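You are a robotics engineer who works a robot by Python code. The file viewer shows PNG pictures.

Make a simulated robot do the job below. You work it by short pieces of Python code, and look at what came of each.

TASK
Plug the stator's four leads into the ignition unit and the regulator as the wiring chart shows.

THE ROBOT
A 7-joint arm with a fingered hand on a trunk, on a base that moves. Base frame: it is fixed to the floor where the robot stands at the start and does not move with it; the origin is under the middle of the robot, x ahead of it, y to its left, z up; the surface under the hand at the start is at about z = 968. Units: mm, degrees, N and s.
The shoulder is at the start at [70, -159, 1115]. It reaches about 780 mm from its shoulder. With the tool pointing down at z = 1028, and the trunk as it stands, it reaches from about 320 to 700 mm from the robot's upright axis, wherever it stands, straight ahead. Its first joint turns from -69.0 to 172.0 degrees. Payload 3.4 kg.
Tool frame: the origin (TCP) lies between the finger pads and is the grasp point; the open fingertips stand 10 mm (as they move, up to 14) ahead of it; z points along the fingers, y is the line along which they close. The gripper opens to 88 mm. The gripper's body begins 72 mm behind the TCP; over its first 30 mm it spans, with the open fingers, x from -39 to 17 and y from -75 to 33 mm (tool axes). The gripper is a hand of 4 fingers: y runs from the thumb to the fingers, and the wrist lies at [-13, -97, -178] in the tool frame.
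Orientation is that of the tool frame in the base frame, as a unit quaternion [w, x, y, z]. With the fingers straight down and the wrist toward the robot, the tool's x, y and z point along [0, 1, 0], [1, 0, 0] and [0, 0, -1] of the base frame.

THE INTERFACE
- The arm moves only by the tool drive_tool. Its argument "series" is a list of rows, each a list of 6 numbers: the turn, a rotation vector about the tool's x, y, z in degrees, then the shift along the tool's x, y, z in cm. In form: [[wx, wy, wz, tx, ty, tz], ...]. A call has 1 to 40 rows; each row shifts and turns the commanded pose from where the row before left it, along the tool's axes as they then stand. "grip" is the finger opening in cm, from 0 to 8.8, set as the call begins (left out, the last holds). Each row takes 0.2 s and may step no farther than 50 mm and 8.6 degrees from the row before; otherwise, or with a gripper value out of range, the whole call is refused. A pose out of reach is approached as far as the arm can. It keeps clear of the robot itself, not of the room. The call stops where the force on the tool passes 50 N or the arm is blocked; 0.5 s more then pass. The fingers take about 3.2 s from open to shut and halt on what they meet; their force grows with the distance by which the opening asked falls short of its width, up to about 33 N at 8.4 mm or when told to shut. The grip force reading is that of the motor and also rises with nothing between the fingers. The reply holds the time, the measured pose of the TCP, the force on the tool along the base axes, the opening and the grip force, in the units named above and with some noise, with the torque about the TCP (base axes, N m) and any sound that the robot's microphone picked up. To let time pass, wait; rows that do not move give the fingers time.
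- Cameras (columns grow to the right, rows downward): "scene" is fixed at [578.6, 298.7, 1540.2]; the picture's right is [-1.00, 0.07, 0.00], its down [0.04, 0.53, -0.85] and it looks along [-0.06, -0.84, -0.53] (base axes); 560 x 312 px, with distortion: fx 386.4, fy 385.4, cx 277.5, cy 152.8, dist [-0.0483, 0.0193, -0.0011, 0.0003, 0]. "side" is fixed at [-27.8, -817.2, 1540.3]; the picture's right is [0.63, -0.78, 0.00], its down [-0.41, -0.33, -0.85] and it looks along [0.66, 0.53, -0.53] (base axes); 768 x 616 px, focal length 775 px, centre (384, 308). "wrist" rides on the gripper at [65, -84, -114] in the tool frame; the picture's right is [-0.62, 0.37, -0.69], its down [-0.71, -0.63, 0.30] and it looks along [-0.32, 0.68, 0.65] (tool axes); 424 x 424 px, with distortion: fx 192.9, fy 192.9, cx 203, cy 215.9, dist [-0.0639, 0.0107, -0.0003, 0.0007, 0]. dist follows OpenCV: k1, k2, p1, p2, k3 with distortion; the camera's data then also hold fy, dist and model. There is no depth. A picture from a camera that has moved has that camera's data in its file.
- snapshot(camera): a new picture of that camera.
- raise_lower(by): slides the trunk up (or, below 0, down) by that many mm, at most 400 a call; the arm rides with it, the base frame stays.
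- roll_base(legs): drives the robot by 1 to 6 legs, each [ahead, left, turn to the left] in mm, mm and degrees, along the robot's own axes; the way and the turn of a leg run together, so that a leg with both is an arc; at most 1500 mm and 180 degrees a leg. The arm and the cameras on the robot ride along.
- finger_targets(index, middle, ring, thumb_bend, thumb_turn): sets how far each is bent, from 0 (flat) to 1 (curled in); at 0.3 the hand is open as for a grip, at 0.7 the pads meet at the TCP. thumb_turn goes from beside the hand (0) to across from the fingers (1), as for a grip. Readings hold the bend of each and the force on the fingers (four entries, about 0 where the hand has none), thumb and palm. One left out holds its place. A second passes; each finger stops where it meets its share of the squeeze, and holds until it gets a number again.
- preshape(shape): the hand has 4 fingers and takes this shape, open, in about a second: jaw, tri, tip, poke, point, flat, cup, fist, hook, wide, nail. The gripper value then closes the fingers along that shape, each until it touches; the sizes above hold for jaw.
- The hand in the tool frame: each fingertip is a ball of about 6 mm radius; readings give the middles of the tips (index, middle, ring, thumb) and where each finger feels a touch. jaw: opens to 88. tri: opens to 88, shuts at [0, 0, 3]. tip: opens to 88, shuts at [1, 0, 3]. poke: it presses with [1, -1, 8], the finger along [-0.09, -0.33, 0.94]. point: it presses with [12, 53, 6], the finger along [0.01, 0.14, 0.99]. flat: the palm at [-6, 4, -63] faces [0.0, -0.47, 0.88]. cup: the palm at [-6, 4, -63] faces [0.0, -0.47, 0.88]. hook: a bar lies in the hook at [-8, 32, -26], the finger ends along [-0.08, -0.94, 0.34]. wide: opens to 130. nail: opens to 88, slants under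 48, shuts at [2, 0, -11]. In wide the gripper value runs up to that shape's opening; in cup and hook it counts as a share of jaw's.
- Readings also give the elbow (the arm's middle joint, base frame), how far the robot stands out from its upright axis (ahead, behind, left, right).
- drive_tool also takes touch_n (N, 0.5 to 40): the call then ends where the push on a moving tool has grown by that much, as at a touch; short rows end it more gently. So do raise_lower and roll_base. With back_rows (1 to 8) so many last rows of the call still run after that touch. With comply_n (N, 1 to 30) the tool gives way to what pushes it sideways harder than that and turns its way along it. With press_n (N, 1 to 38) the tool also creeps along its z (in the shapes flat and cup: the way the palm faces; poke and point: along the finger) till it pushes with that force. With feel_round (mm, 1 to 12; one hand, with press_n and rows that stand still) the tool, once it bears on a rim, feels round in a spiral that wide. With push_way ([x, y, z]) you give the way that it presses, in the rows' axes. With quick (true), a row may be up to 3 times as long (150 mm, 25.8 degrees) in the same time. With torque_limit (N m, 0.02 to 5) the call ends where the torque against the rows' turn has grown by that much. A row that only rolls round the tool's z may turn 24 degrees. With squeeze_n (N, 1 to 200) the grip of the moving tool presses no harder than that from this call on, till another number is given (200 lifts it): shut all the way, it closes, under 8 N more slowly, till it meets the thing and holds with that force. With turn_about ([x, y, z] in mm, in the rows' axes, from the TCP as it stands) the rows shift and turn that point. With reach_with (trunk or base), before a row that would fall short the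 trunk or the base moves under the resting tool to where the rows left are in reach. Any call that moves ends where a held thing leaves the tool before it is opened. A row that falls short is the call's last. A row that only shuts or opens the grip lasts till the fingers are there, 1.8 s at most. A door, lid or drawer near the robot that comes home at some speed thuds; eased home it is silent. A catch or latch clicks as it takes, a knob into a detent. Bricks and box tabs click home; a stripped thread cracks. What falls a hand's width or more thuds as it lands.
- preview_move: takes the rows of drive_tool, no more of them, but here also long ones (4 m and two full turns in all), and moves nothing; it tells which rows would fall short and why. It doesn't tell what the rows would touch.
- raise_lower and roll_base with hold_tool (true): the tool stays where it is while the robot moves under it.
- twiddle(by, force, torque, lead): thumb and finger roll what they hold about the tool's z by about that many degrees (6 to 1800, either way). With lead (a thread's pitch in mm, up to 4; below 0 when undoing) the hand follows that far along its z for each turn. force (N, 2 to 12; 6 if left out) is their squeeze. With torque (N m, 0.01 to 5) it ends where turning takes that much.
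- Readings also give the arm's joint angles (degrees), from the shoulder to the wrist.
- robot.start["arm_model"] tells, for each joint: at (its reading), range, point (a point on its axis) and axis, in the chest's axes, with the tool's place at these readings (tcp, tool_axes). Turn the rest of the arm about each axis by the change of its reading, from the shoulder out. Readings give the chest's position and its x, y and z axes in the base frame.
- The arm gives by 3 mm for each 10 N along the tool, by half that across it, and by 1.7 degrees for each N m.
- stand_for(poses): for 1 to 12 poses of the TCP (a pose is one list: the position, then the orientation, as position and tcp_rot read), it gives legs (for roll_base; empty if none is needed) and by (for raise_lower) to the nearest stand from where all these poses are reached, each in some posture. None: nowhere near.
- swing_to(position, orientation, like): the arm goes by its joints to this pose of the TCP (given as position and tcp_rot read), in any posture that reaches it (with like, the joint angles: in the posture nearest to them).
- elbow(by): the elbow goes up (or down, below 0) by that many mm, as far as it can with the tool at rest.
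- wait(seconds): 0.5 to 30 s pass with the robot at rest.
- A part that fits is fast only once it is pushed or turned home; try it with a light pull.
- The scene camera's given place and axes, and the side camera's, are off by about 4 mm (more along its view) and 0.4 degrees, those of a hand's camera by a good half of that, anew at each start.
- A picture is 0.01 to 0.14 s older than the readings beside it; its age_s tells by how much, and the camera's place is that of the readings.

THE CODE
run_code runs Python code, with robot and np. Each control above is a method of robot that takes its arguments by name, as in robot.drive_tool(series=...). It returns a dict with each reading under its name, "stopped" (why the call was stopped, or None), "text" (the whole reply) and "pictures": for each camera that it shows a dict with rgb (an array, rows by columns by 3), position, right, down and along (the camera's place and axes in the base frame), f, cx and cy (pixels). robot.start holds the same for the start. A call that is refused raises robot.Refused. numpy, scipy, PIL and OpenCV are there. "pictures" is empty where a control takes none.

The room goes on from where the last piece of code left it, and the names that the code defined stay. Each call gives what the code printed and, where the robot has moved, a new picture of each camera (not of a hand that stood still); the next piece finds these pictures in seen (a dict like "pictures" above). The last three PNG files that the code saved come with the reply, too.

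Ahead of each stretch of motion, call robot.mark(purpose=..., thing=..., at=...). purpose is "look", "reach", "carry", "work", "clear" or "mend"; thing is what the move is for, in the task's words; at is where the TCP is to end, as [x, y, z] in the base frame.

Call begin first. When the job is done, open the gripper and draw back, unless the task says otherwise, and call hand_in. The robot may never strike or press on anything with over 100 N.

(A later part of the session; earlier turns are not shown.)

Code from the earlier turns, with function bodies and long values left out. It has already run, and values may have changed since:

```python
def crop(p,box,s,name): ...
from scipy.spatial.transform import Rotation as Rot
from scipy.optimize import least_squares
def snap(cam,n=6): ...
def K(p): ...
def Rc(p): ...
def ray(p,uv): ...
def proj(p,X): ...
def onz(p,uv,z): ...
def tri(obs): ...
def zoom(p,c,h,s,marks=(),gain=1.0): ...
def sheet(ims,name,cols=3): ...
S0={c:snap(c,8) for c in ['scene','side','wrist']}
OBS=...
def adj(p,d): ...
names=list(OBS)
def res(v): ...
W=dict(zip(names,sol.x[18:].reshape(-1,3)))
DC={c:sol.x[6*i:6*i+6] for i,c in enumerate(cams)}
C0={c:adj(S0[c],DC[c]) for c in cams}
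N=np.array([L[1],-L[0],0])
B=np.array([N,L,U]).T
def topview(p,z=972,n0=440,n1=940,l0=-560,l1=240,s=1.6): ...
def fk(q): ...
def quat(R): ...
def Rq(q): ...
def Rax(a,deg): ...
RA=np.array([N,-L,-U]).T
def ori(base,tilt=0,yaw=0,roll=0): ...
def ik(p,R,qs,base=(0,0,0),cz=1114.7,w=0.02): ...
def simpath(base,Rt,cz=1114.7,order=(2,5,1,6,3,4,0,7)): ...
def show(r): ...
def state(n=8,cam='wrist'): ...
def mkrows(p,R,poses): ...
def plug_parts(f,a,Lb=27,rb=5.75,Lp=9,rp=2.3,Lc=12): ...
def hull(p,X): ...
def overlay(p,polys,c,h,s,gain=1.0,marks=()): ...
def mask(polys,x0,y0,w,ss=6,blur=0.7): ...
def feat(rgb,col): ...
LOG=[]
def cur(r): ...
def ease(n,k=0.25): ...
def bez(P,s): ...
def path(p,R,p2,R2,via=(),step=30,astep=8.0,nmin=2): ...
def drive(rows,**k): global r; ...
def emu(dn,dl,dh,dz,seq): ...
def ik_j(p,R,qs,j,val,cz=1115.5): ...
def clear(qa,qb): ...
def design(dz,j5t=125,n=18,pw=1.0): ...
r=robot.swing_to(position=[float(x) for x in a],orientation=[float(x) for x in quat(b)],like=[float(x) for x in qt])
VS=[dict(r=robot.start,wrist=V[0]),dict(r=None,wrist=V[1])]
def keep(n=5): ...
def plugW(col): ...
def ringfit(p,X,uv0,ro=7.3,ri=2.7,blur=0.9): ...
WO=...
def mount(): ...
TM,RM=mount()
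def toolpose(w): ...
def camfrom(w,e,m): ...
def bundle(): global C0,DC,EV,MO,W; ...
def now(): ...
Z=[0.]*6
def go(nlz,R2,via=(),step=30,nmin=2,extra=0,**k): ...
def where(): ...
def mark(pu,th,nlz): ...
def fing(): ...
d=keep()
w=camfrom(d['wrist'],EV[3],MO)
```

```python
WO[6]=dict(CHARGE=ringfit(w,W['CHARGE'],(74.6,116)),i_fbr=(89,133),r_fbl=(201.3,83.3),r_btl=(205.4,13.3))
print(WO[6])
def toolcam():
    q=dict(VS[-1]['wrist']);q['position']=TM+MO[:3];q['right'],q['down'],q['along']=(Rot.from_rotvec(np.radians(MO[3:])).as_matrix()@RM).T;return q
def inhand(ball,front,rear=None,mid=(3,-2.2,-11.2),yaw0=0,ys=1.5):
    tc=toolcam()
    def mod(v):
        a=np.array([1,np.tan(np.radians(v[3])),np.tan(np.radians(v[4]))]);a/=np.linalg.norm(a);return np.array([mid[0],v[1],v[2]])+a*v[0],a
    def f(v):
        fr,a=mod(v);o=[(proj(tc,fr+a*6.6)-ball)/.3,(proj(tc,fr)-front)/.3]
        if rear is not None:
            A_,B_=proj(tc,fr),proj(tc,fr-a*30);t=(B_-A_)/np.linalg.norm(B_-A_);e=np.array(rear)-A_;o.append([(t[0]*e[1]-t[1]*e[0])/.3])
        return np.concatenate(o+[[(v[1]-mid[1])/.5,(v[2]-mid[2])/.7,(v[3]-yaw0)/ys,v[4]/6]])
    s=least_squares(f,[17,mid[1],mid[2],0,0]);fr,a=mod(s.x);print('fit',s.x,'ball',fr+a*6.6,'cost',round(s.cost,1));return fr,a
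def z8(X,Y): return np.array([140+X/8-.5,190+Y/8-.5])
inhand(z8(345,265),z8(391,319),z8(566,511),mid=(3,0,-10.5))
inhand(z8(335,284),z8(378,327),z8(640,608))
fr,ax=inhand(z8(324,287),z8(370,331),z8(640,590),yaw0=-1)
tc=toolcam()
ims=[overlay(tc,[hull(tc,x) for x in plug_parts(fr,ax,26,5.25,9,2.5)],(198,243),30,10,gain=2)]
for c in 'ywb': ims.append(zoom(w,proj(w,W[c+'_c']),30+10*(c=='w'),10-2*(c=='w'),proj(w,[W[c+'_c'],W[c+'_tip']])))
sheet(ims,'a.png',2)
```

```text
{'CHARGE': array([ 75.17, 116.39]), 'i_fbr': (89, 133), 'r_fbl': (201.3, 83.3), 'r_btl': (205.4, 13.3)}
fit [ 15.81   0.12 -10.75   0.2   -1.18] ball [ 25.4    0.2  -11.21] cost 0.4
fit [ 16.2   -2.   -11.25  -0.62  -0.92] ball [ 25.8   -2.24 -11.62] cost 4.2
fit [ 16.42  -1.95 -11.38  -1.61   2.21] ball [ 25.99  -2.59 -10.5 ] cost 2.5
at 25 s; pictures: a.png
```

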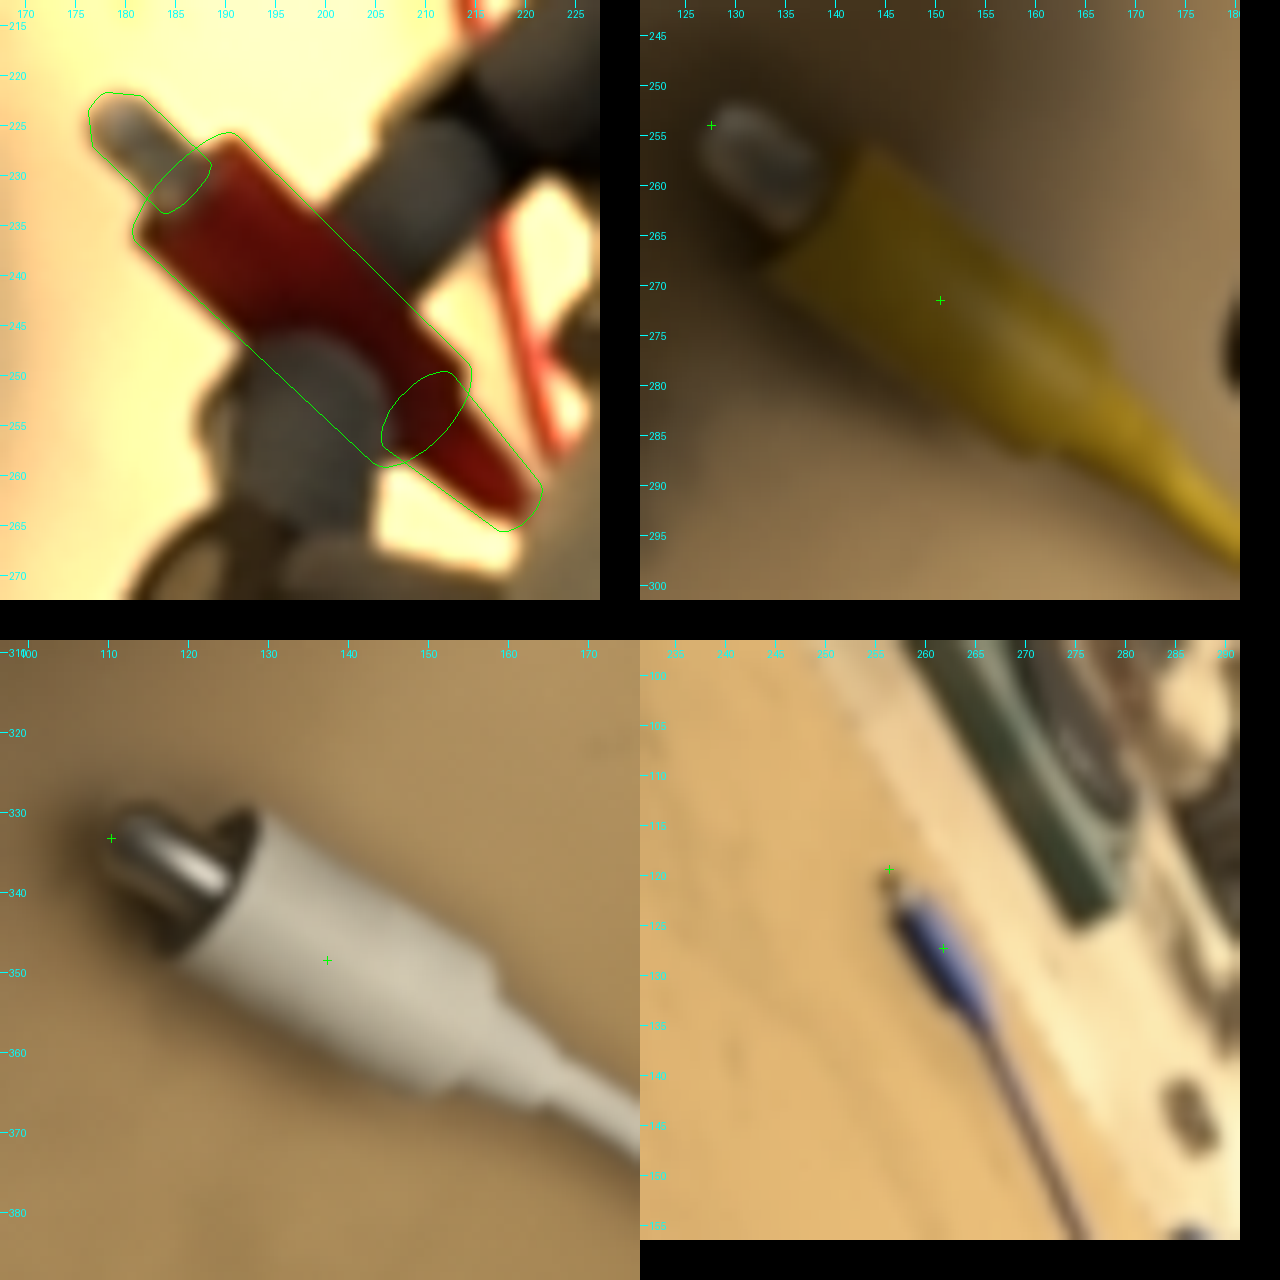

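```python
WO[6].update(y_tip=(127.3,253),y_c=(151.5,272.1),w_tip=(110.3,331.4),w_c=(139.4,348.5),b_tip=(256,119.5),b_c=(261.2,127.3))
bundle()
for k in ['CHARGE','y_c','y_tip','w_c','w_tip']: print(k,W[k]@B)
def target(sock,fr,ax,e,gap):
    # reading pose at which the plug's front face is `gap` before the socket, axis along N
    a=RA@ax;v=np.cross(a,N);Rt=Rot.from_rotvec(v/np.linalg.norm(v)*np.arcsin(np.linalg.norm(v))).as_matrix()@RA
    pt=W[sock]-N*gap-Rt@fr
    return pt@B-e[:3],Rot.from_rotvec(-B@np.radians(e[3:])).as_matrix()@Rt
T,Rt=target('CHARGE',fr,ax,EV[6],0);print(T,np.degrees(Rot.from_matrix(Rt@RA.T).as_rotvec())@B)
dd=np.array([(cur(x)[0]-toolpose(x['pictures']['wrist'])[0])@B for x in LOG]);print(dd,dd.mean(0),dd.std(0))
print(toolpose(VS[6]['wrist'])[0]@B,toolpose(seen['wrist'])[0]@B,now()[0]@B)
```

```text
side rms 0.27 max r_ftr 0.62
scene rms 0.18 max r_ftl 0.6
0 rms 0.19 max w_tip 0.53
1 rms 0.19 max r_c 0.48
2 rms 0.24 max r_ftl 0.69
3 rms 0.34 max r_fbl 0.77
6 rms 0.24 max i_fbr 0.47
cost 26.99534993096866 {'side': array([-1.47, -0.73, -0.82,  0.03,  0.14, -0.24]), 'scene': array([ 0.03,  2.52, -3.44, -0.12,  0.14,  0.14])} mount [-0.34 -0.76  1.28  0.08 -0.17  0.06]
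0 [ 1.51 -2.51 -6.08 -0.36  0.06 -0.02]
1 [ 1.52 -2.04 -6.88 -0.32  0.14 -0.14]
2 [ 1.45  0.17 -8.03 -0.2   0.3  -0.2 ]
3 [ 1.72  0.19 -7.92 -0.03  0.28 -0.21]
6 [ 1.75  0.72 -7.92 -0.17  0.31 -0.26]
CHARGE [ 783.5   -25.73 1000.85]
y_c [680.07   0.69 973.44]
y_tip [702.42   1.67 972.87]
w_c [658.75  44.53 973.45]
w_tip [680.73  45.14 972.21]
[762.71 -28.32 997.28] [ 0.17 -2.51 -1.36]
Traceback (most recent call last):
  File "code27", line 11, in <module>
    dd=np.array([(cur(x)[0]-toolpose(x['pictures']['wrist'])[0])@B for x in LOG]);print(dd,dd.mean(0),dd.std(0))
                                     ~~~~~~~~~~~~~^^^^^^^^^
KeyError: 'wrist'
at 25 s; pictures: none, as the robot has not moved
```

```python
def now(n=6):
    ps=[]
    for i in range(n):
        w=robot.snapshot(camera='wrist')['pictures']['wrist'];ps.append(toolpose(w))
    P_=np.unique(np.array([a for a,b in ps]),axis=0);now.n=len(P_);now.sd=P_.std(0)
    return P_.mean(0),Rot.from_matrix([b for a,b in ps]).mean().as_matrix()
print(toolpose(VS[6]['wrist'])[0]@B,toolpose(seen['wrist'])[0]@B,now()[0]@B,now.n)
p,R=toolpose(VS[6]['wrist'])
t1=T-[13,0,0]
mark('carry','red lead',t1)
drive(mkrows(p,R,path(p,R,B@t1,Rt,step=13))+[Z]*3);where();print(now.n,r['mean force']);fing()
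d=keep();zoom(d['wrist'],(190,230),60,8,gain=2.2).save('a.png');zoom(d['side'],(425,295),40,12,gain=1.5).save('b.png');zoom(d['scene'],(195,218),30,14,gain=1.5).save('c.png')
```

```text
[664.96 -29.34 999.4 ] [664.96 -29.36 999.47] [664.96 -29.36 999.47] 1
stop: None | t 26.9 | nlz [751.47 -27.03 998.2 ] | F [-0.7   0.16 -0.9 ] | w 5.2 13.8 | q [134.2, 5.7, -7.3, 91.9, 139.8, 60.7, -43.6]
pose [752.   -26.98 996.2 ] [-0.12 -2.63 -1.12]
1 [0.43, -0.18, -0.29]
{'fingertips': [[3.0, 6.9, -10.7], [-7.4, -1.8, -49.1], [-20.9, -3.9, -54.0], [2.6, -11.3, -11.6]], 'finger forces': [12.9, 0.0, 0.1, 0.1, 12.9, 0.0], 'touch': [[2.8, 3.0, -11.4], None, None, [3.1, -8.2, -11.2]]}
at 27 s; pictures: scene, wrist, side, a.png, b.png, c.png
```

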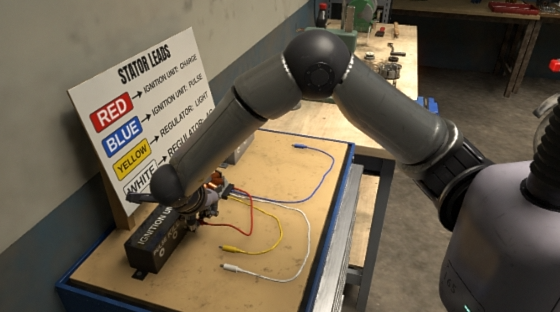

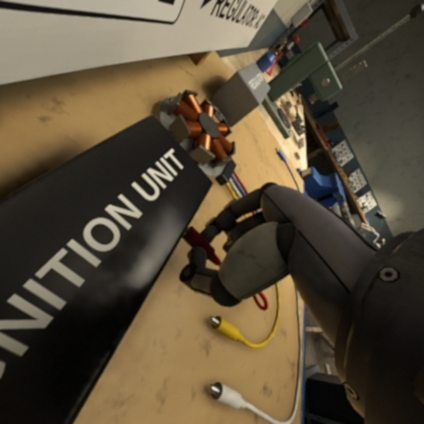

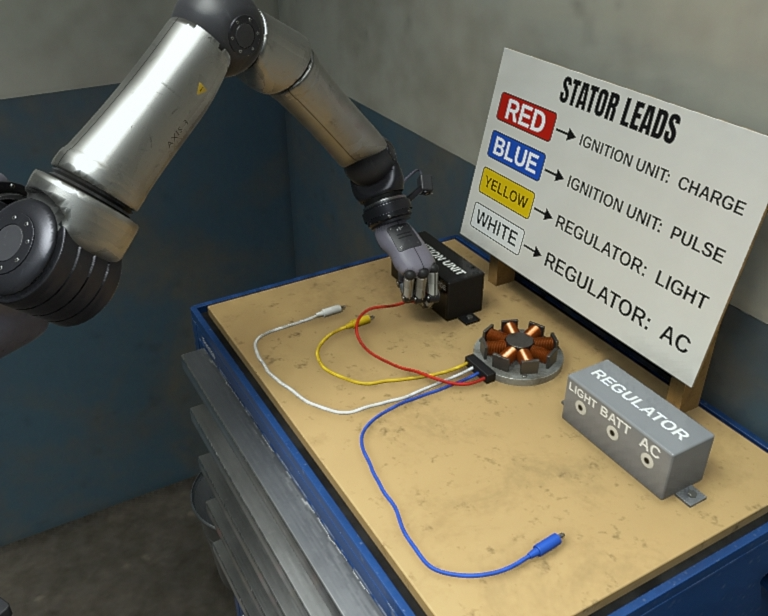

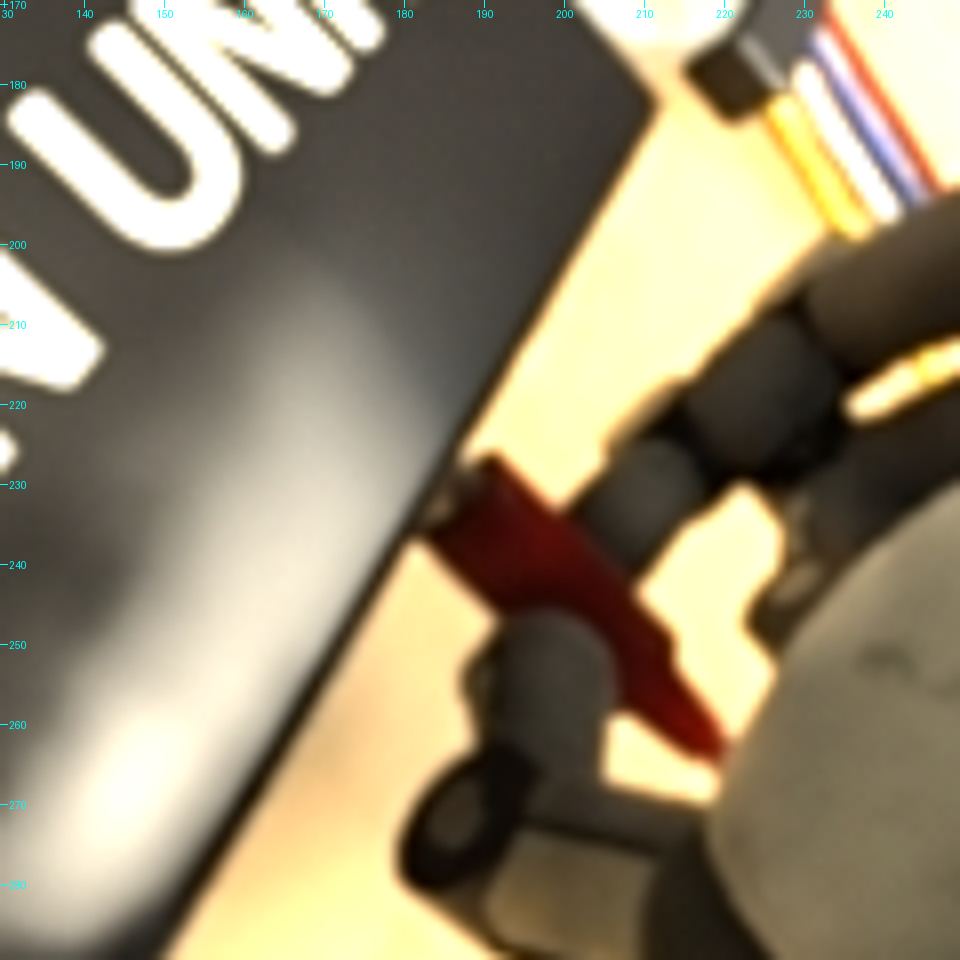

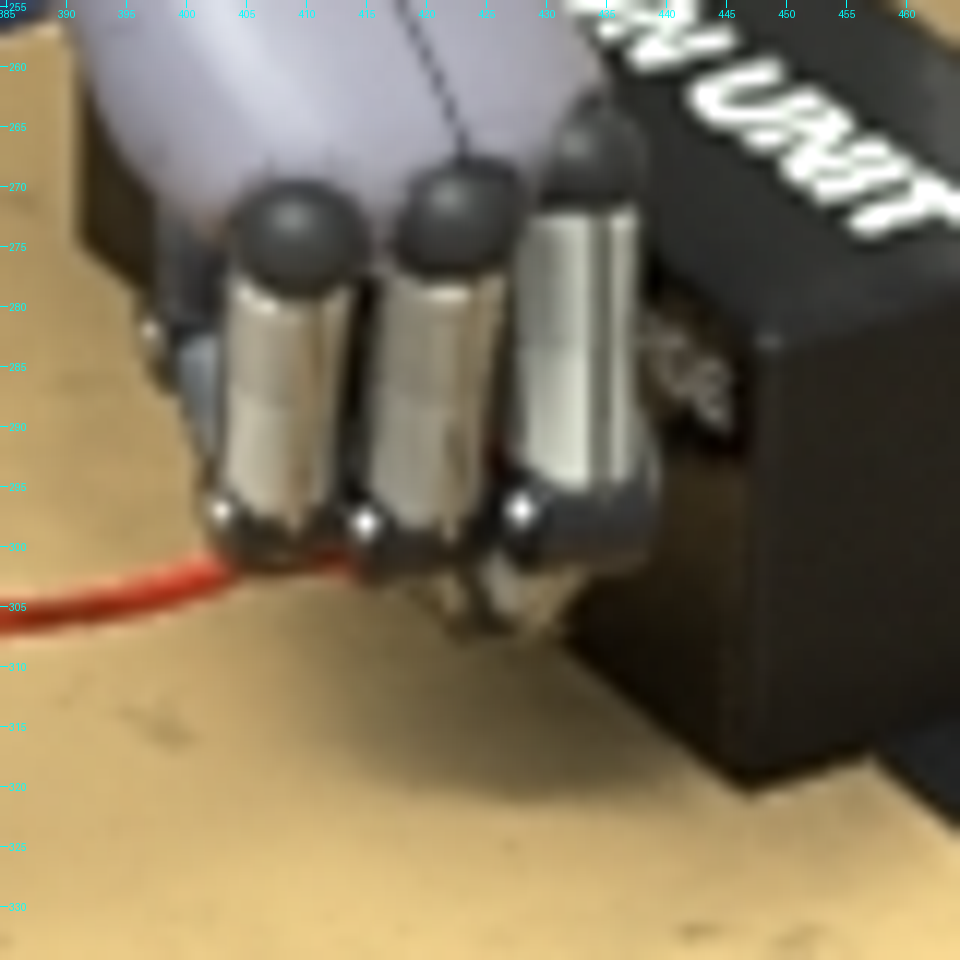

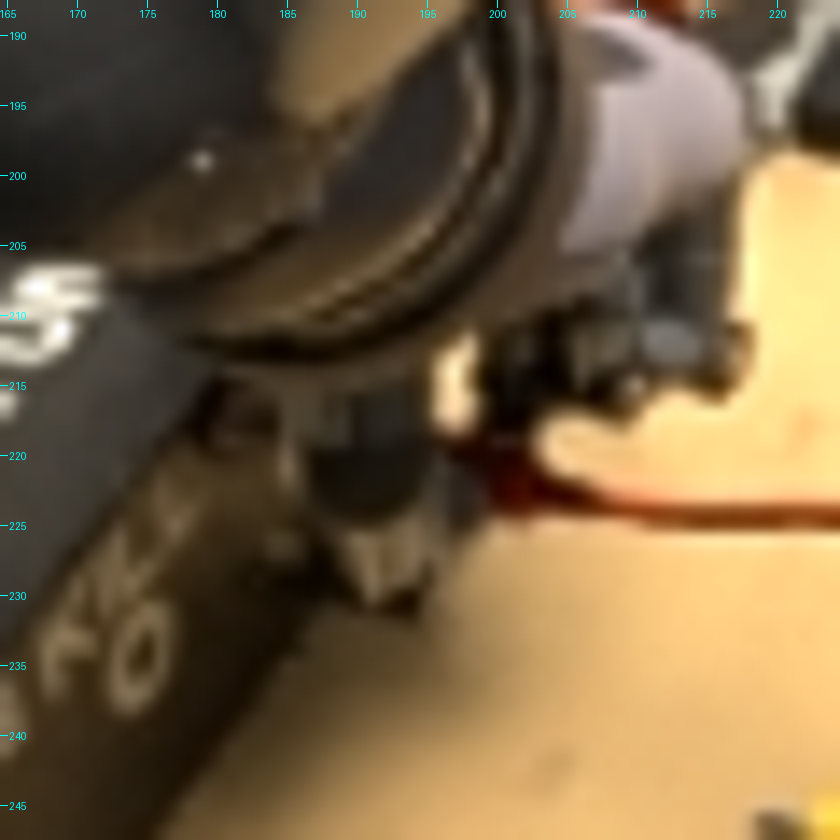

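```python
def box_edges(l0,l1):
    return [B@np.array(x,float) for x in [(783.5,l0,1028),(783.5,l1,1028),(843.5,l1,1028),(843.5,l0,1028)]]
w=camfrom(d['wrist'],EV[6],MO)
ims=[]
for ks in [['y_c','y_tip'],['w_c','w_tip'],['b_c','b_tip'],['i_ftr'],['i_btr'],['r_fbl','r_btl','r_ftl']]:
    uv=proj(w,[W[k] for k in ks]).reshape(-1,2);print(ks,uv.tolist())
    h=40 if len(ks)==3 else 25
    ims.append(zoom(w,uv.mean(0),h,400//(2*h),uv,gain=1.3))
sheet(ims,'a.png',3)
```

```text
['y_c', 'y_tip'] [[227.90054914844768, 327.2193380118672], [211.0832172776188, 315.8243494016527]]
['w_c', 'w_tip'] [[229.27976608566044, 394.67414485541417], [210.23228068972475, 385.3346916140938]]
['b_c', 'b_tip'] [[281.36177383668837, 154.30547128774572], [276.3205641209955, 147.5286345611861]]
['i_ftr'] [[215.09232720073908, 181.1651807605536]]
['i_btr'] [[154.99738904194282, 113.09649605202208]]
['r_fbl', 'r_btl', 'r_ftl'] [[231.73123721144532, 126.81655128850903], [238.8504090414824, 70.02422401050922], [260.7902487729747, 102.89719568664066]]
at 27 s; pictures: a.png
```

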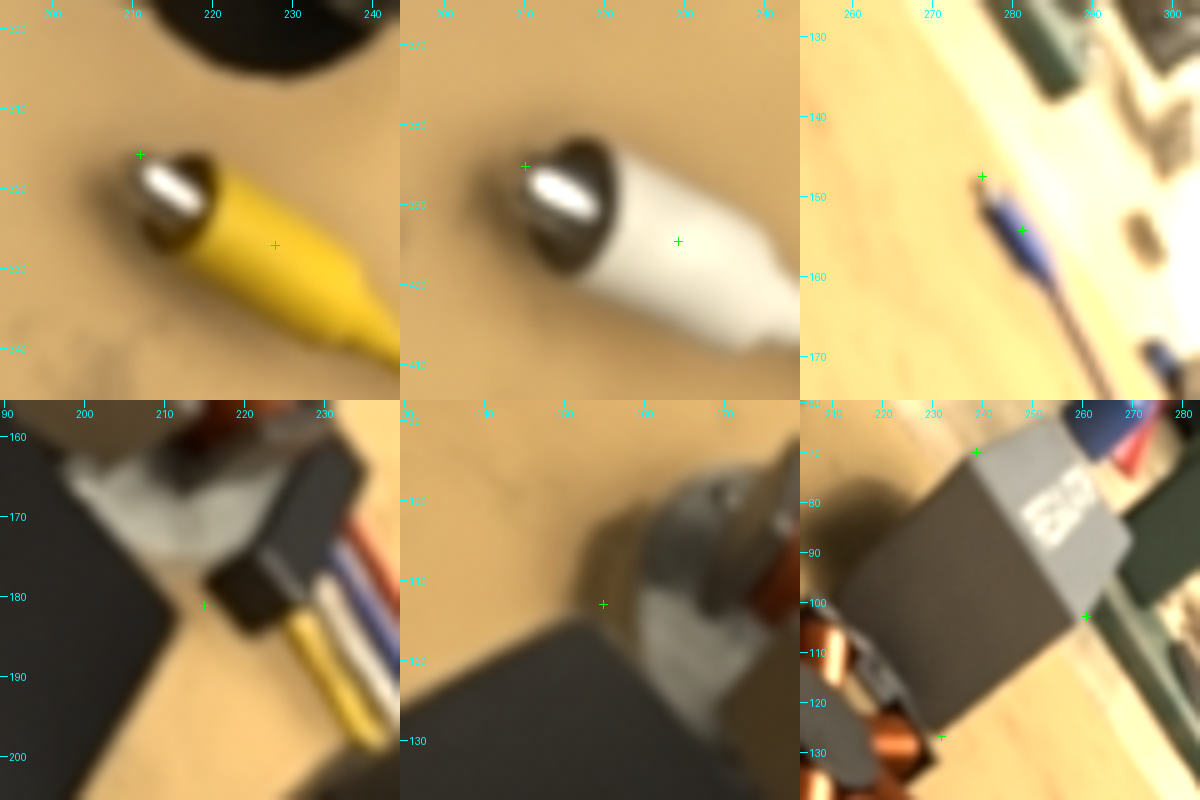

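```python
WO[7]=dict(y_c=(226.4,328.6),y_tip=(209.8,317.5),w_c=(227.4,395.9),w_tip=(209.2,386.8),b_c=(280.6,155),b_tip=(275.6,148.3),i_ftr=(211.9,182.6),i_btr=(152,114.3),r_fbl=(230.3,126.8),r_btl=(237.6,70.3),r_ftl=(259.6,103.8))
import inspect
def bundle():
    global W,DC,C0,MO,EV
    vs=sorted(WO);nv=len(vs);tp=[toolpose(VS[v]['wrist']) for v in vs]
    Kk=np.array([[np.exp(-.5*(np.linalg.norm(a[0]-b[0])/350)**2-.5*(Rot.from_matrix(a[1].T@b[1]).magnitude()/1.2)**2) for a in tp] for b in tp])
    Wp=np.linalg.inv(np.linalg.cholesky(25+4*Kk+0.35*np.eye(nv)));Wr=np.linalg.inv(np.linalg.cholesky(.1+.05*Kk+0.012*np.eye(nv)))
    def f(v,pr=False):
        C={c:adj(S0[c],v[6*i:6*i+6]) for i,c in enumerate(['side','scene'])};m=v[12:18];E=v[18:18+6*nv].reshape(nv,6);X=v[18+6*nv:].reshape(-1,3);D=dict(zip(names,X));o=[]
        def add(c,ob,tag):
            ks=list(ob);P_=np.array([D[k] for k in ks]);e=proj(c,P_).reshape(-1,2)-np.array([ob[k] for k in ks]);sc=c['f']/np.linalg.norm(P_-c['position'],axis=1)
            sg=np.array([.15 if k.isupper() else np.hypot(.35,s*(.3 if k[-2:] in('_c','ip') else .9)) for k,s in zip(ks,sc)])
            if tag in('scene',1): sg=np.hypot(sg,.15)
            o.append((e/sg[:,None]).ravel())
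            if pr: print(tag,'rms',np.sqrt((e**2).mean()).round(2),ks[np.abs(e).max(1).argmax()],np.abs(e).max().round(2),end=' | ')
        for c in C: add(C[c],{k:OBS[k][c] for k in names if c in OBS[k]},c)
        for i,vv in enumerate(vs): add(camfrom(VS[vv]['wrist'],E[i],m),WO[vv],vv)
        zs=X[:6,2];o.append((zs-zs.mean())/.1);zs=np.array([D[k][2] for k in names if k.endswith('_c')]);o.append((zs-973.4)/.25)
        o.append(np.array([D[k][2]-968.3 for k in names if k[2:4]=='fb'])/1.)
        o.append((X[:6]@N-(X[:6]@N).mean())/.15)
        o+= [v[0:3]/4,v[3:6]/.4,v[6:9]/4,v[9:12]/.4,m[:3]/1.6,m[3:]/.2,(Wp@E[:,:3]).ravel(),(Wr@E[:,3:]).ravel()]
        return np.concatenate(o)
    s=least_squares(f,np.r_[DC['side'],DC['scene'],MO,np.concatenate([EV.get(v,EV[3]) for v in vs]),np.array([W[k] for k in names]).ravel()],ftol=1e-3)
    v=s.x;f(v,True);DC={'side':v[:6],'scene':v[6:12]};C0={c:adj(S0[c],DC[c]) for c in DC};MO=v[12:18];EV=dict(zip(vs,v[18:18+6*nv].reshape(nv,6)));W=dict(zip(names,v[18+6*nv:].reshape(-1,3)))
    print('\ncost',s.cost,'mount',MO)
    for k in EV: print(k,EV[k])
bundle()
fr,ax=inhand(z8(324,287),z8(370,331),z8(640,590),yaw0=-1)
def truepose(v):
    p_,R_=toolpose(VS[v]['wrist']);e=EV[v];return p_+B@e[:3],Rot.from_rotvec(B@np.radians(e[3:])).as_matrix()@R_
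pt,Rtt=truepose(7);print('tip - socket',(pt+Rtt@(fr+ax*9)-W['CHARGE'])@B,np.degrees(Rtt@ax@B))
```

```text
side rms 0.27 r_ftr 0.61 | scene rms 0.18 r_ftl 0.61 | 0 rms 0.19 w_tip 0.5 | 1 rms 0.19 r_c 0.47 | 2 rms 0.25 r_ftl 0.78 | 3 rms 0.35 r_fbr 0.73 | 6 rms 0.3 w_c 0.51 | 7 rms 0.24 r_fbl 0.56 | 
cost 31.062624104474832 mount [-0.3  -1.04  0.67  0.07 -0.24  0.06]
0 [ 1.92 -2.15 -7.04 -0.33  0.06 -0.05]
1 [ 1.85 -1.89 -7.73 -0.29  0.14 -0.14]
2 [ 1.98 -0.2  -8.7  -0.18  0.24 -0.2 ]
3 [ 2.15 -0.26 -8.68 -0.08  0.22 -0.22]
6 [ 2.17  0.09 -8.6  -0.16  0.27 -0.23]
7 [ 1.9  -1.11 -7.61 -0.25  0.27 -0.25]
fit [ 16.13  -1.85 -11.54  -1.6    2.26] ball [ 25.71  -2.49 -10.64] cost 2.5
tip - socket [-2.2  -0.11 -0.58] [57.3   0.23  0.09]
at 27 s; pictures: none, as the robot has not moved
```

```python
mark('work','red lead',T)
def along(v_nlz,n,Rtool):
    t=Rtool.T@(B@np.array(v_nlz,float))/10/n;return [[0.,0.,0.]+[float(x) for x in t]]*n
drive(along([1.4,0.1,0.5],1,Rtt)+along([10,0,0],7,Rtt),touch_n=7);where();print(r['text'])
w=snap('wrist');zoom(w,(190,230),60,8,gain=2.2).save('a.png')
```

```text
stop: None | t 29.1 | nlz [759.54 -27.12 999.4 ] | F [-6.14 -0.77  0.3 ] | w 5.0 14.4 | q [133.0, 6.4, -7.1, 89.2, 139.8, 61.9, -44.6]
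pose [758.95 -27.62 998.09] [-0.18 -2.62 -1.31]
time_s: 29.1
position: [698.4, -299.8, 999.4]
tcp_rot: [0.005, 0.98, -0.197, 0.022]
force: [-6.0, 1.5, 0.3]
torque: [-0.02, -0.07, -0.01]
gripper_width: 5.0
finger_force: 14.4
shape: nail
bend: [0.75, 1.0, 1.0, 0.5, 1.0]
finger forces: [13.1, 0.0, 0.0, 0.0, 12.4, 0.0]
fingertips: [[3.0, 6.9, -10.7], [-7.4, -1.8, -49.1], [-20.9, -3.9, -54.0], [2.0, -12.0, -12.1]]
touch: [[3.5, 4.4, -11.2], -, -, [1.4, -8.1, -11.4]]
joint angles: [133.0, 6.4, -7.1, 89.2, 139.8, 61.9, -44.6]
elbow: [496.4, -184.7, 1370.6]
joints allow a turn about the tool's z of: [250.0, -60.0]
trunk travel left (down, up): [-822.0, 18.0]
robot x, y, heading: [180.8, -29.7, 6.1]
stands out: [603.0, 253.0, 252.0, 370.0]
chest position: [184.0, -26.4, 1199.6]
chest axes: [[0.9941, 0.1081, 0.0006], [-0.1081, 0.9941, 0.0006], [-0.0005, -0.0006, 1.0]]
at 29 s; pictures: scene, wrist, side, a.png
```

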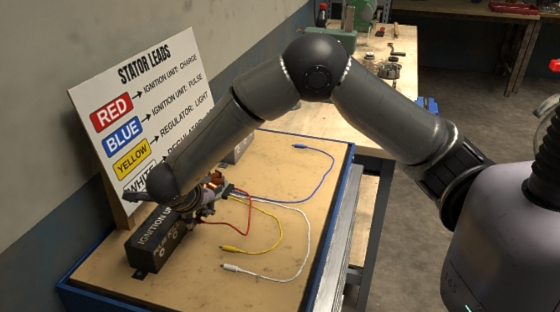

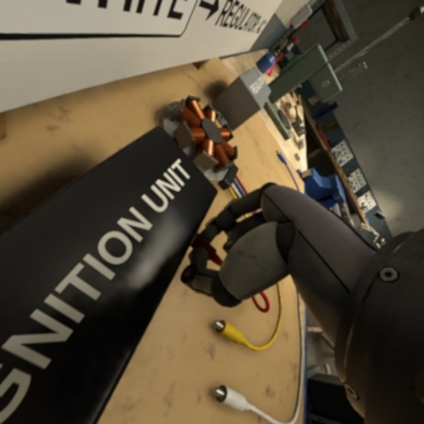

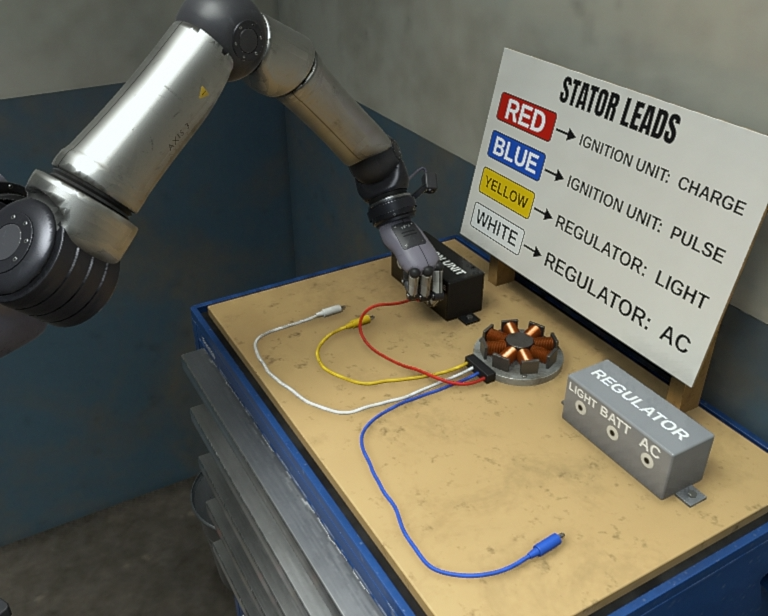

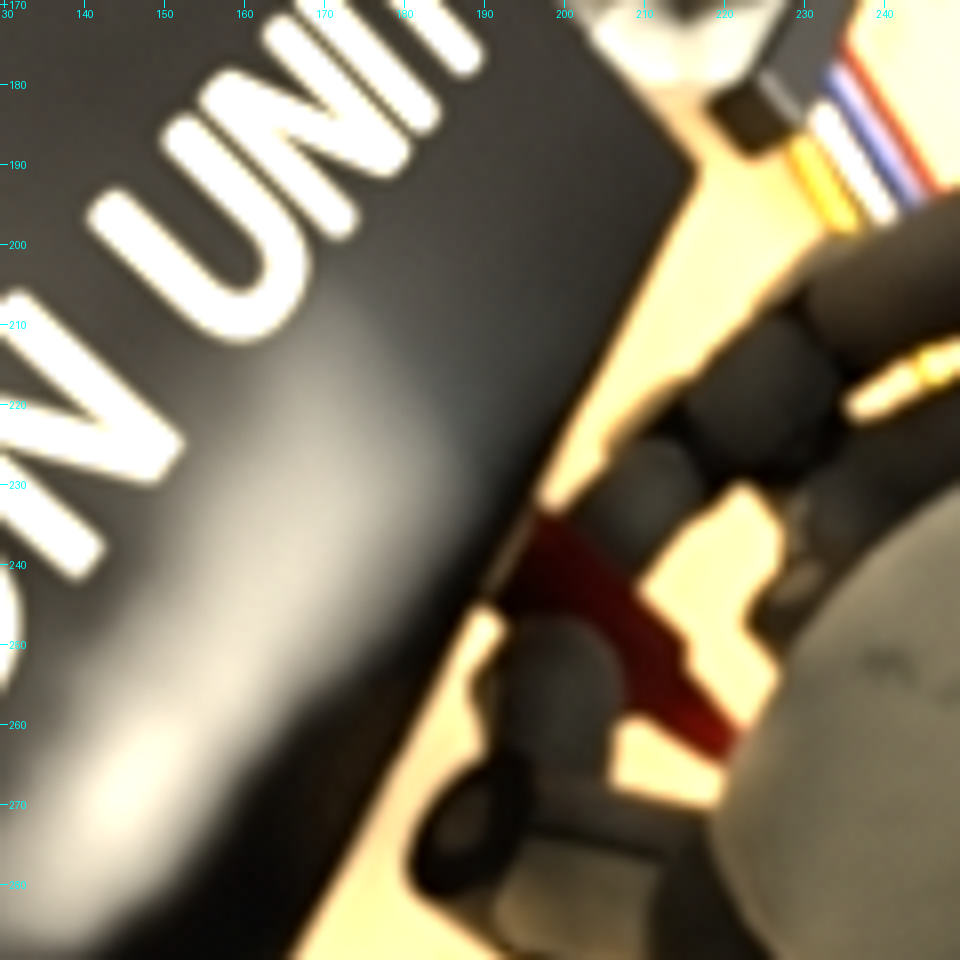

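```python
pw=[float(x) for x in Rtt.T@N]
drive([Z]*7,grip=0,squeeze_n=20,press_n=12,push_way=pw);where();print(r['text'])
w=snap('wrist');zoom(w,(190,230),60,8,gain=2.2).save('a.png')
```

```text
stop: None | t 30.7 | nlz [760.13 -27.54 999.2 ] | F [-9.61 -2.33  0.5 ] | w 5.0 20.6 | q [132.5, 6.6, -7.1, 88.2, 139.8, 62.3, -44.8]
pose [760.94 -28.21 997.55] [-0.18 -2.73 -1.51]
time_s: 30.7
position: [698.8, -300.4, 999.2]
tcp_rot: [0.006, 0.98, -0.197, 0.023]
force: [-9.8, 1.3, 0.5]
mean force: [-7.96, 1.52, 0.21]
torque: [-0.03, -0.09, -0.03]
gripper_width: 5.0
finger_force: 20.6
shape: nail
bend: [0.75, 1.0, 1.0, 0.5, 1.0]
finger forces: [17.7, 0.1, 0.0, 0.0, 16.1, 0.1]
fingertips: [[3.0, 6.9, -10.7], [-7.4, -1.8, -49.1], [-20.9, -3.9, -54.0], [0.4, -11.3, -12.5]]
touch: [[2.9, 3.9, -11.4], -, -, [1.2, -8.3, -11.7]]
joint angles: [132.5, 6.6, -7.1, 88.2, 139.8, 62.3, -44.8]
elbow: [496.1, -185.6, 1368.3]
joints allow a turn about the tool's z of: [250.0, -60.0]
trunk travel left (down, up): [-822.0, 18.0]
robot x, y, heading: [180.8, -29.7, 6.1]
stands out: [604.0, 253.0, 252.0, 372.0]
chest position: [182.2, -25.5, 1199.4]
chest axes: [[0.9941, 0.1081, 0.0016], [-0.1081, 0.9941, 0.0004], [-0.0015, -0.0006, 1.0]]
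at 31 s; pictures: scene, wrist, side, a.png
```

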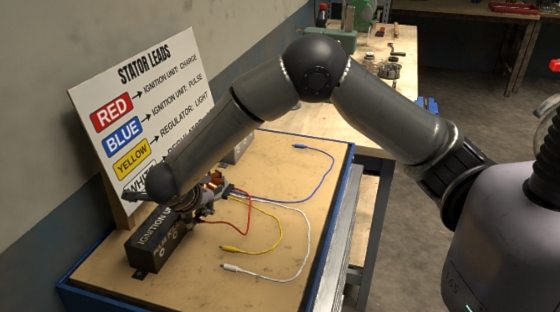

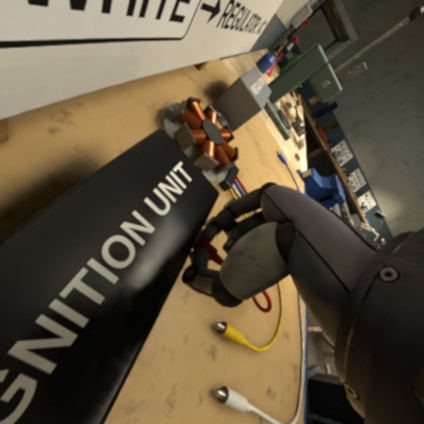

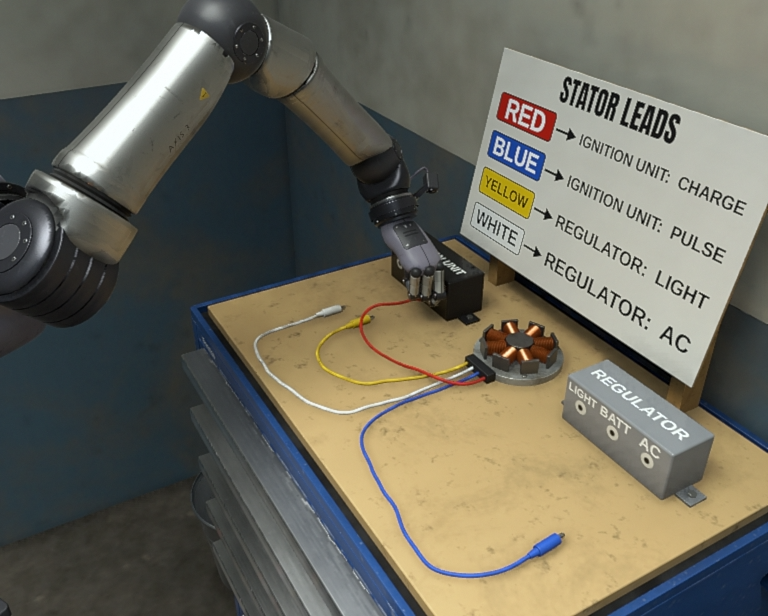

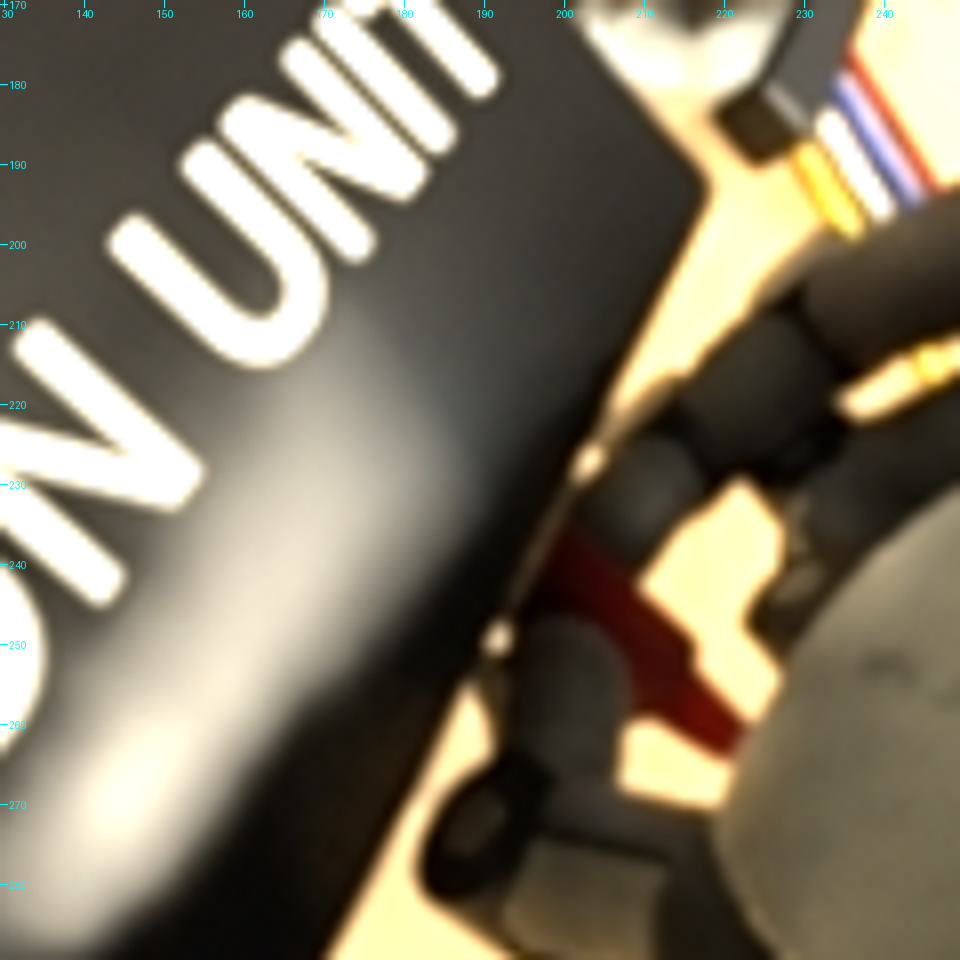

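```python
keep()
drive([[0,0,0.5,0,0,0]]*4+[Z]*4,press_n=16,push_way=pw);where();print(r['text'])
w=snap('wrist');zoom(w,(190,230),60,8,gain=2.2).save('a.png')
```

```text
stop: None | t 32.7 | nlz [765.12 -26.57 999.2 ] | F [-9.53 -0.58 -0.5 ] | w 4.9 20.4 | q [131.5, 7.2, -6.9, 86.1, 140.7, 63.9, -44.6]
pose [764.3  -27.13 998.95] [ 0.01 -2.61 -3.36]
time_s: 32.7
position: [703.8, -301.3, 999.2]
tcp_rot: [0.004, 0.977, -0.213, 0.022]
force: [-9.1, 2.9, -0.5]
mean force: [-11.51, 3.44, -0.27]
torque: [-0.03, -0.09, 0.0]
gripper_width: 4.9
finger_force: 20.4
shape: nail
bend: [0.75, 1.0, 1.0, 0.5, 1.0]
finger forces: [17.3, 0.0, 0.1, 0.1, 16.8, 0.1]
fingertips: [[3.0, 6.9, -10.7], [-7.4, -1.8, -49.1], [-21.6, -2.0, -54.5], [2.3, -10.8, -12.4]]
touch: [[3.1, 4.1, -11.5], -, -, [2.0, -7.8, -11.8]]
joint angles: [131.5, 7.2, -6.9, 86.1, 140.7, 63.9, -44.6]
elbow: [498.0, -188.9, 1360.6]
joints allow a turn about the tool's z of: [240.0, -60.0]
trunk travel left (down, up): [-822.0, 18.0]
robot x, y, heading: [180.9, -29.7, 6.1]
stands out: [610.0, 253.0, 252.0, 373.0]
chest position: [182.5, -25.3, 1199.4]
chest axes: [[0.9941, 0.1082, 0.0013], [-0.1082, 0.9941, 0.0002], [-0.0013, -0.0004, 1.0]]
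heard: snap
at 33 s; pictures: scene, wrist, side, a.png
```

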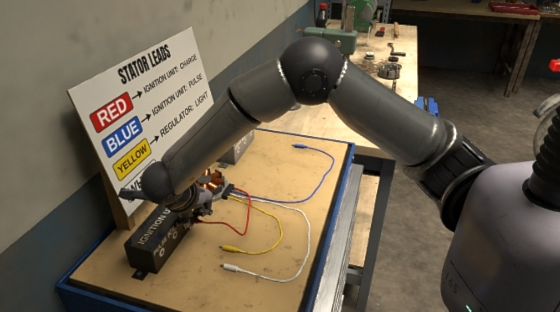

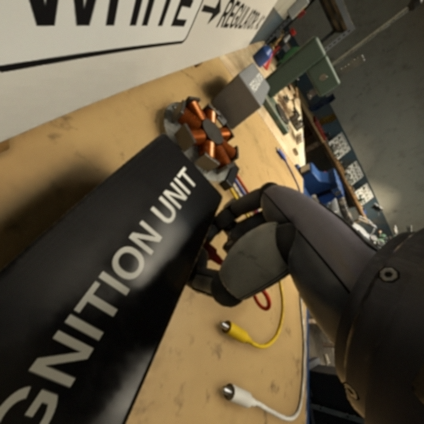

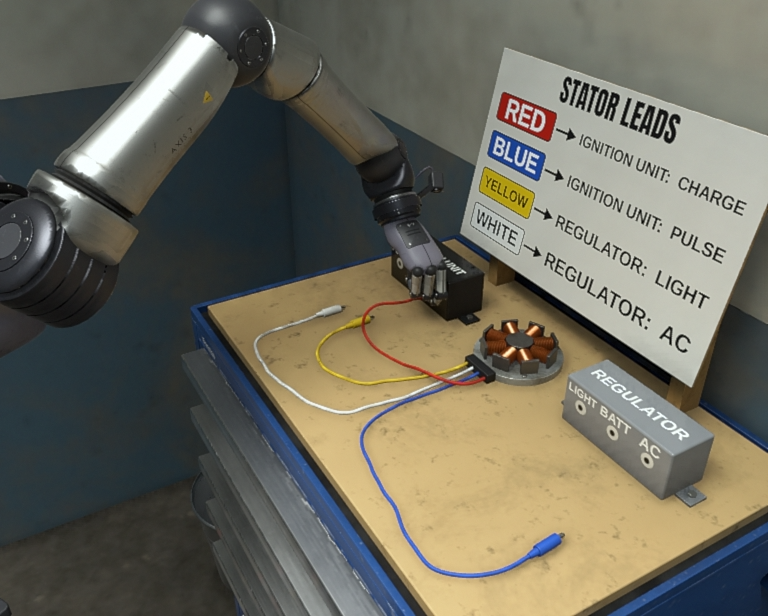

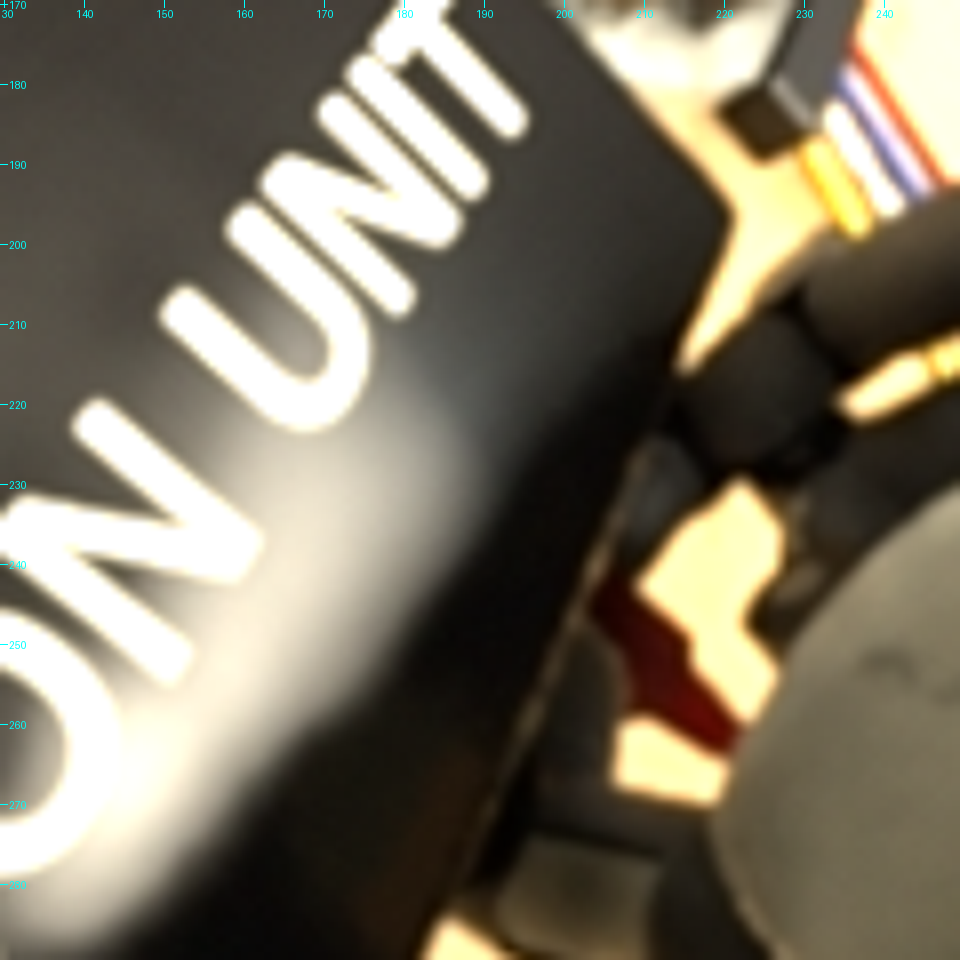

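```python
drive([Z]*6,press_n=3,push_way=[-x for x in pw]);where();print(np.array(r['mean force'])@B,r.get('heard'));fing()
```

```text
stop: None | t 34.2 | nlz [762.55 -25.2  997.9 ] | F [ 4.76 -0.94 -1.6 ] | w 4.9 19.5 | q [132.9, 6.8, -6.7, 88.4, 140.3, 63.1, -43.6]
pose [761.4  -26.06 997.12] [ 0.06 -2.57 -3.12]
[-0.95 -0.18 -0.69] None
{'fingertips': [[3.0, 6.9, -10.7], [-7.4, -1.8, -49.1], [-21.6, -2.0, -54.5], [4.9, -12.6, -11.6]], 'finger forces': [18.3, 0.0, 0.0, 0.1, 17.5, 0.1], 'touch': [[4.5, 2.9, -11.1], None, None, [4.2, -7.8, -10.9]]}
at 34 s; pictures: scene, wrist, side
```

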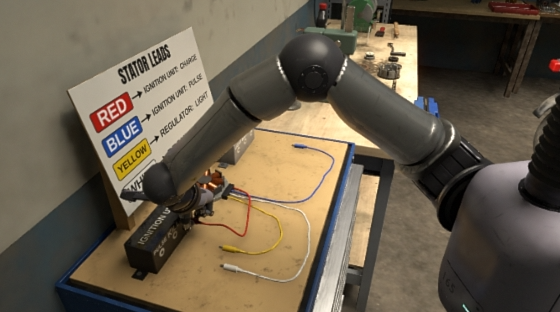

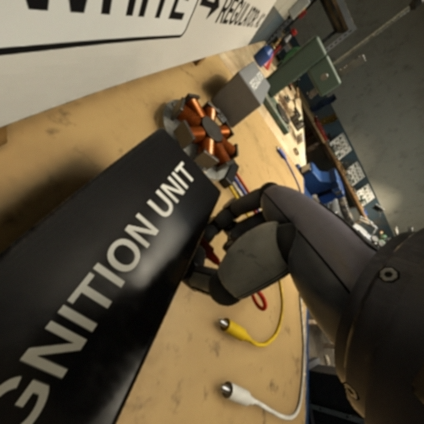

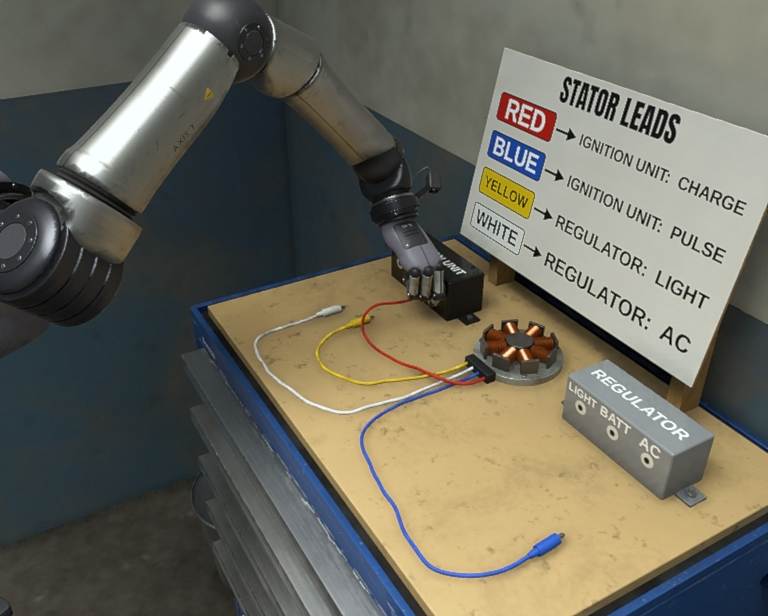

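```python
d=keep()
from scipy import ndimage as ndi
def cable3d(d,col,thr,box=((560,770),(-200,40),(969,1070)),cams=('side','scene')):
    g=np.stack(np.meshgrid(*[np.arange(a,b,1.5) for a,b in box],indexing='ij'),-1).reshape(-1,3);X=g@B.T;sc=np.ones(len(g))
    for c in cams:
        p=adj(d[c],DC[c]);F=feat(p['rgb'],col);cc=(X-p['position'])@Rc(p);x=cc[:,0]/cc[:,2];y=cc[:,1]/cc[:,2];k1,k2,p1,p2,k3=p.get('dist',np.zeros(5));r2=x*x+y*y;gg=1+k1*r2+k2*r2*r2
        u=x*gg*p['f']+p['cx'];v=y*gg*p.get('fy',p['f'])+p['cy'];sc=np.minimum(sc,ndi.map_coordinates(F,[v,u],order=1,cval=-1))
    return g[sc>thr]
G=cable3d(d,'r',0.2)
def chain(G,st=14):
    G=G.copy();c=G[np.argmax(G[:,0]-abs(G[:,1]+165))];out=[]
    while len(G):
        dd=np.linalg.norm(G-c,axis=1);c=G[dd.argmin()];m=np.linalg.norm(G-c,axis=1)<st;out.append(np.round(G[m].mean(0)).astype(int).tolist());c=G[m].mean(0);G=G[~m]
    return out
print(chain(G))
```

```text
[[768, -165, 1003], [768, -162, 1015], [768, -166, 1023], [740, -185, 973], [727, -183, 972], [712, -176, 973], [704, -167, 975], [696, -155, 977], [690, -142, 977], [687, -130, 976], [683, -116, 972], [680, -103, 971], [675, -89, 971], [672, -75, 970], [668, -60, 972], [666, -48, 975], [664, -38, 983], [661, -41, 995], [658, -48, 1009], [659, -54, 1022], [660, -63, 1034], [662, -73, 1043], [669, -82, 1048], [685, -90, 1050], [694, -92, 1050], [699, -24, 1007], [719, -26, 1004], [734, -24, 1002], [742, -24, 1001], [679, -22, 1001], [670, -25, 992]]
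at 34 s; pictures: none, as the robot has not moved
```

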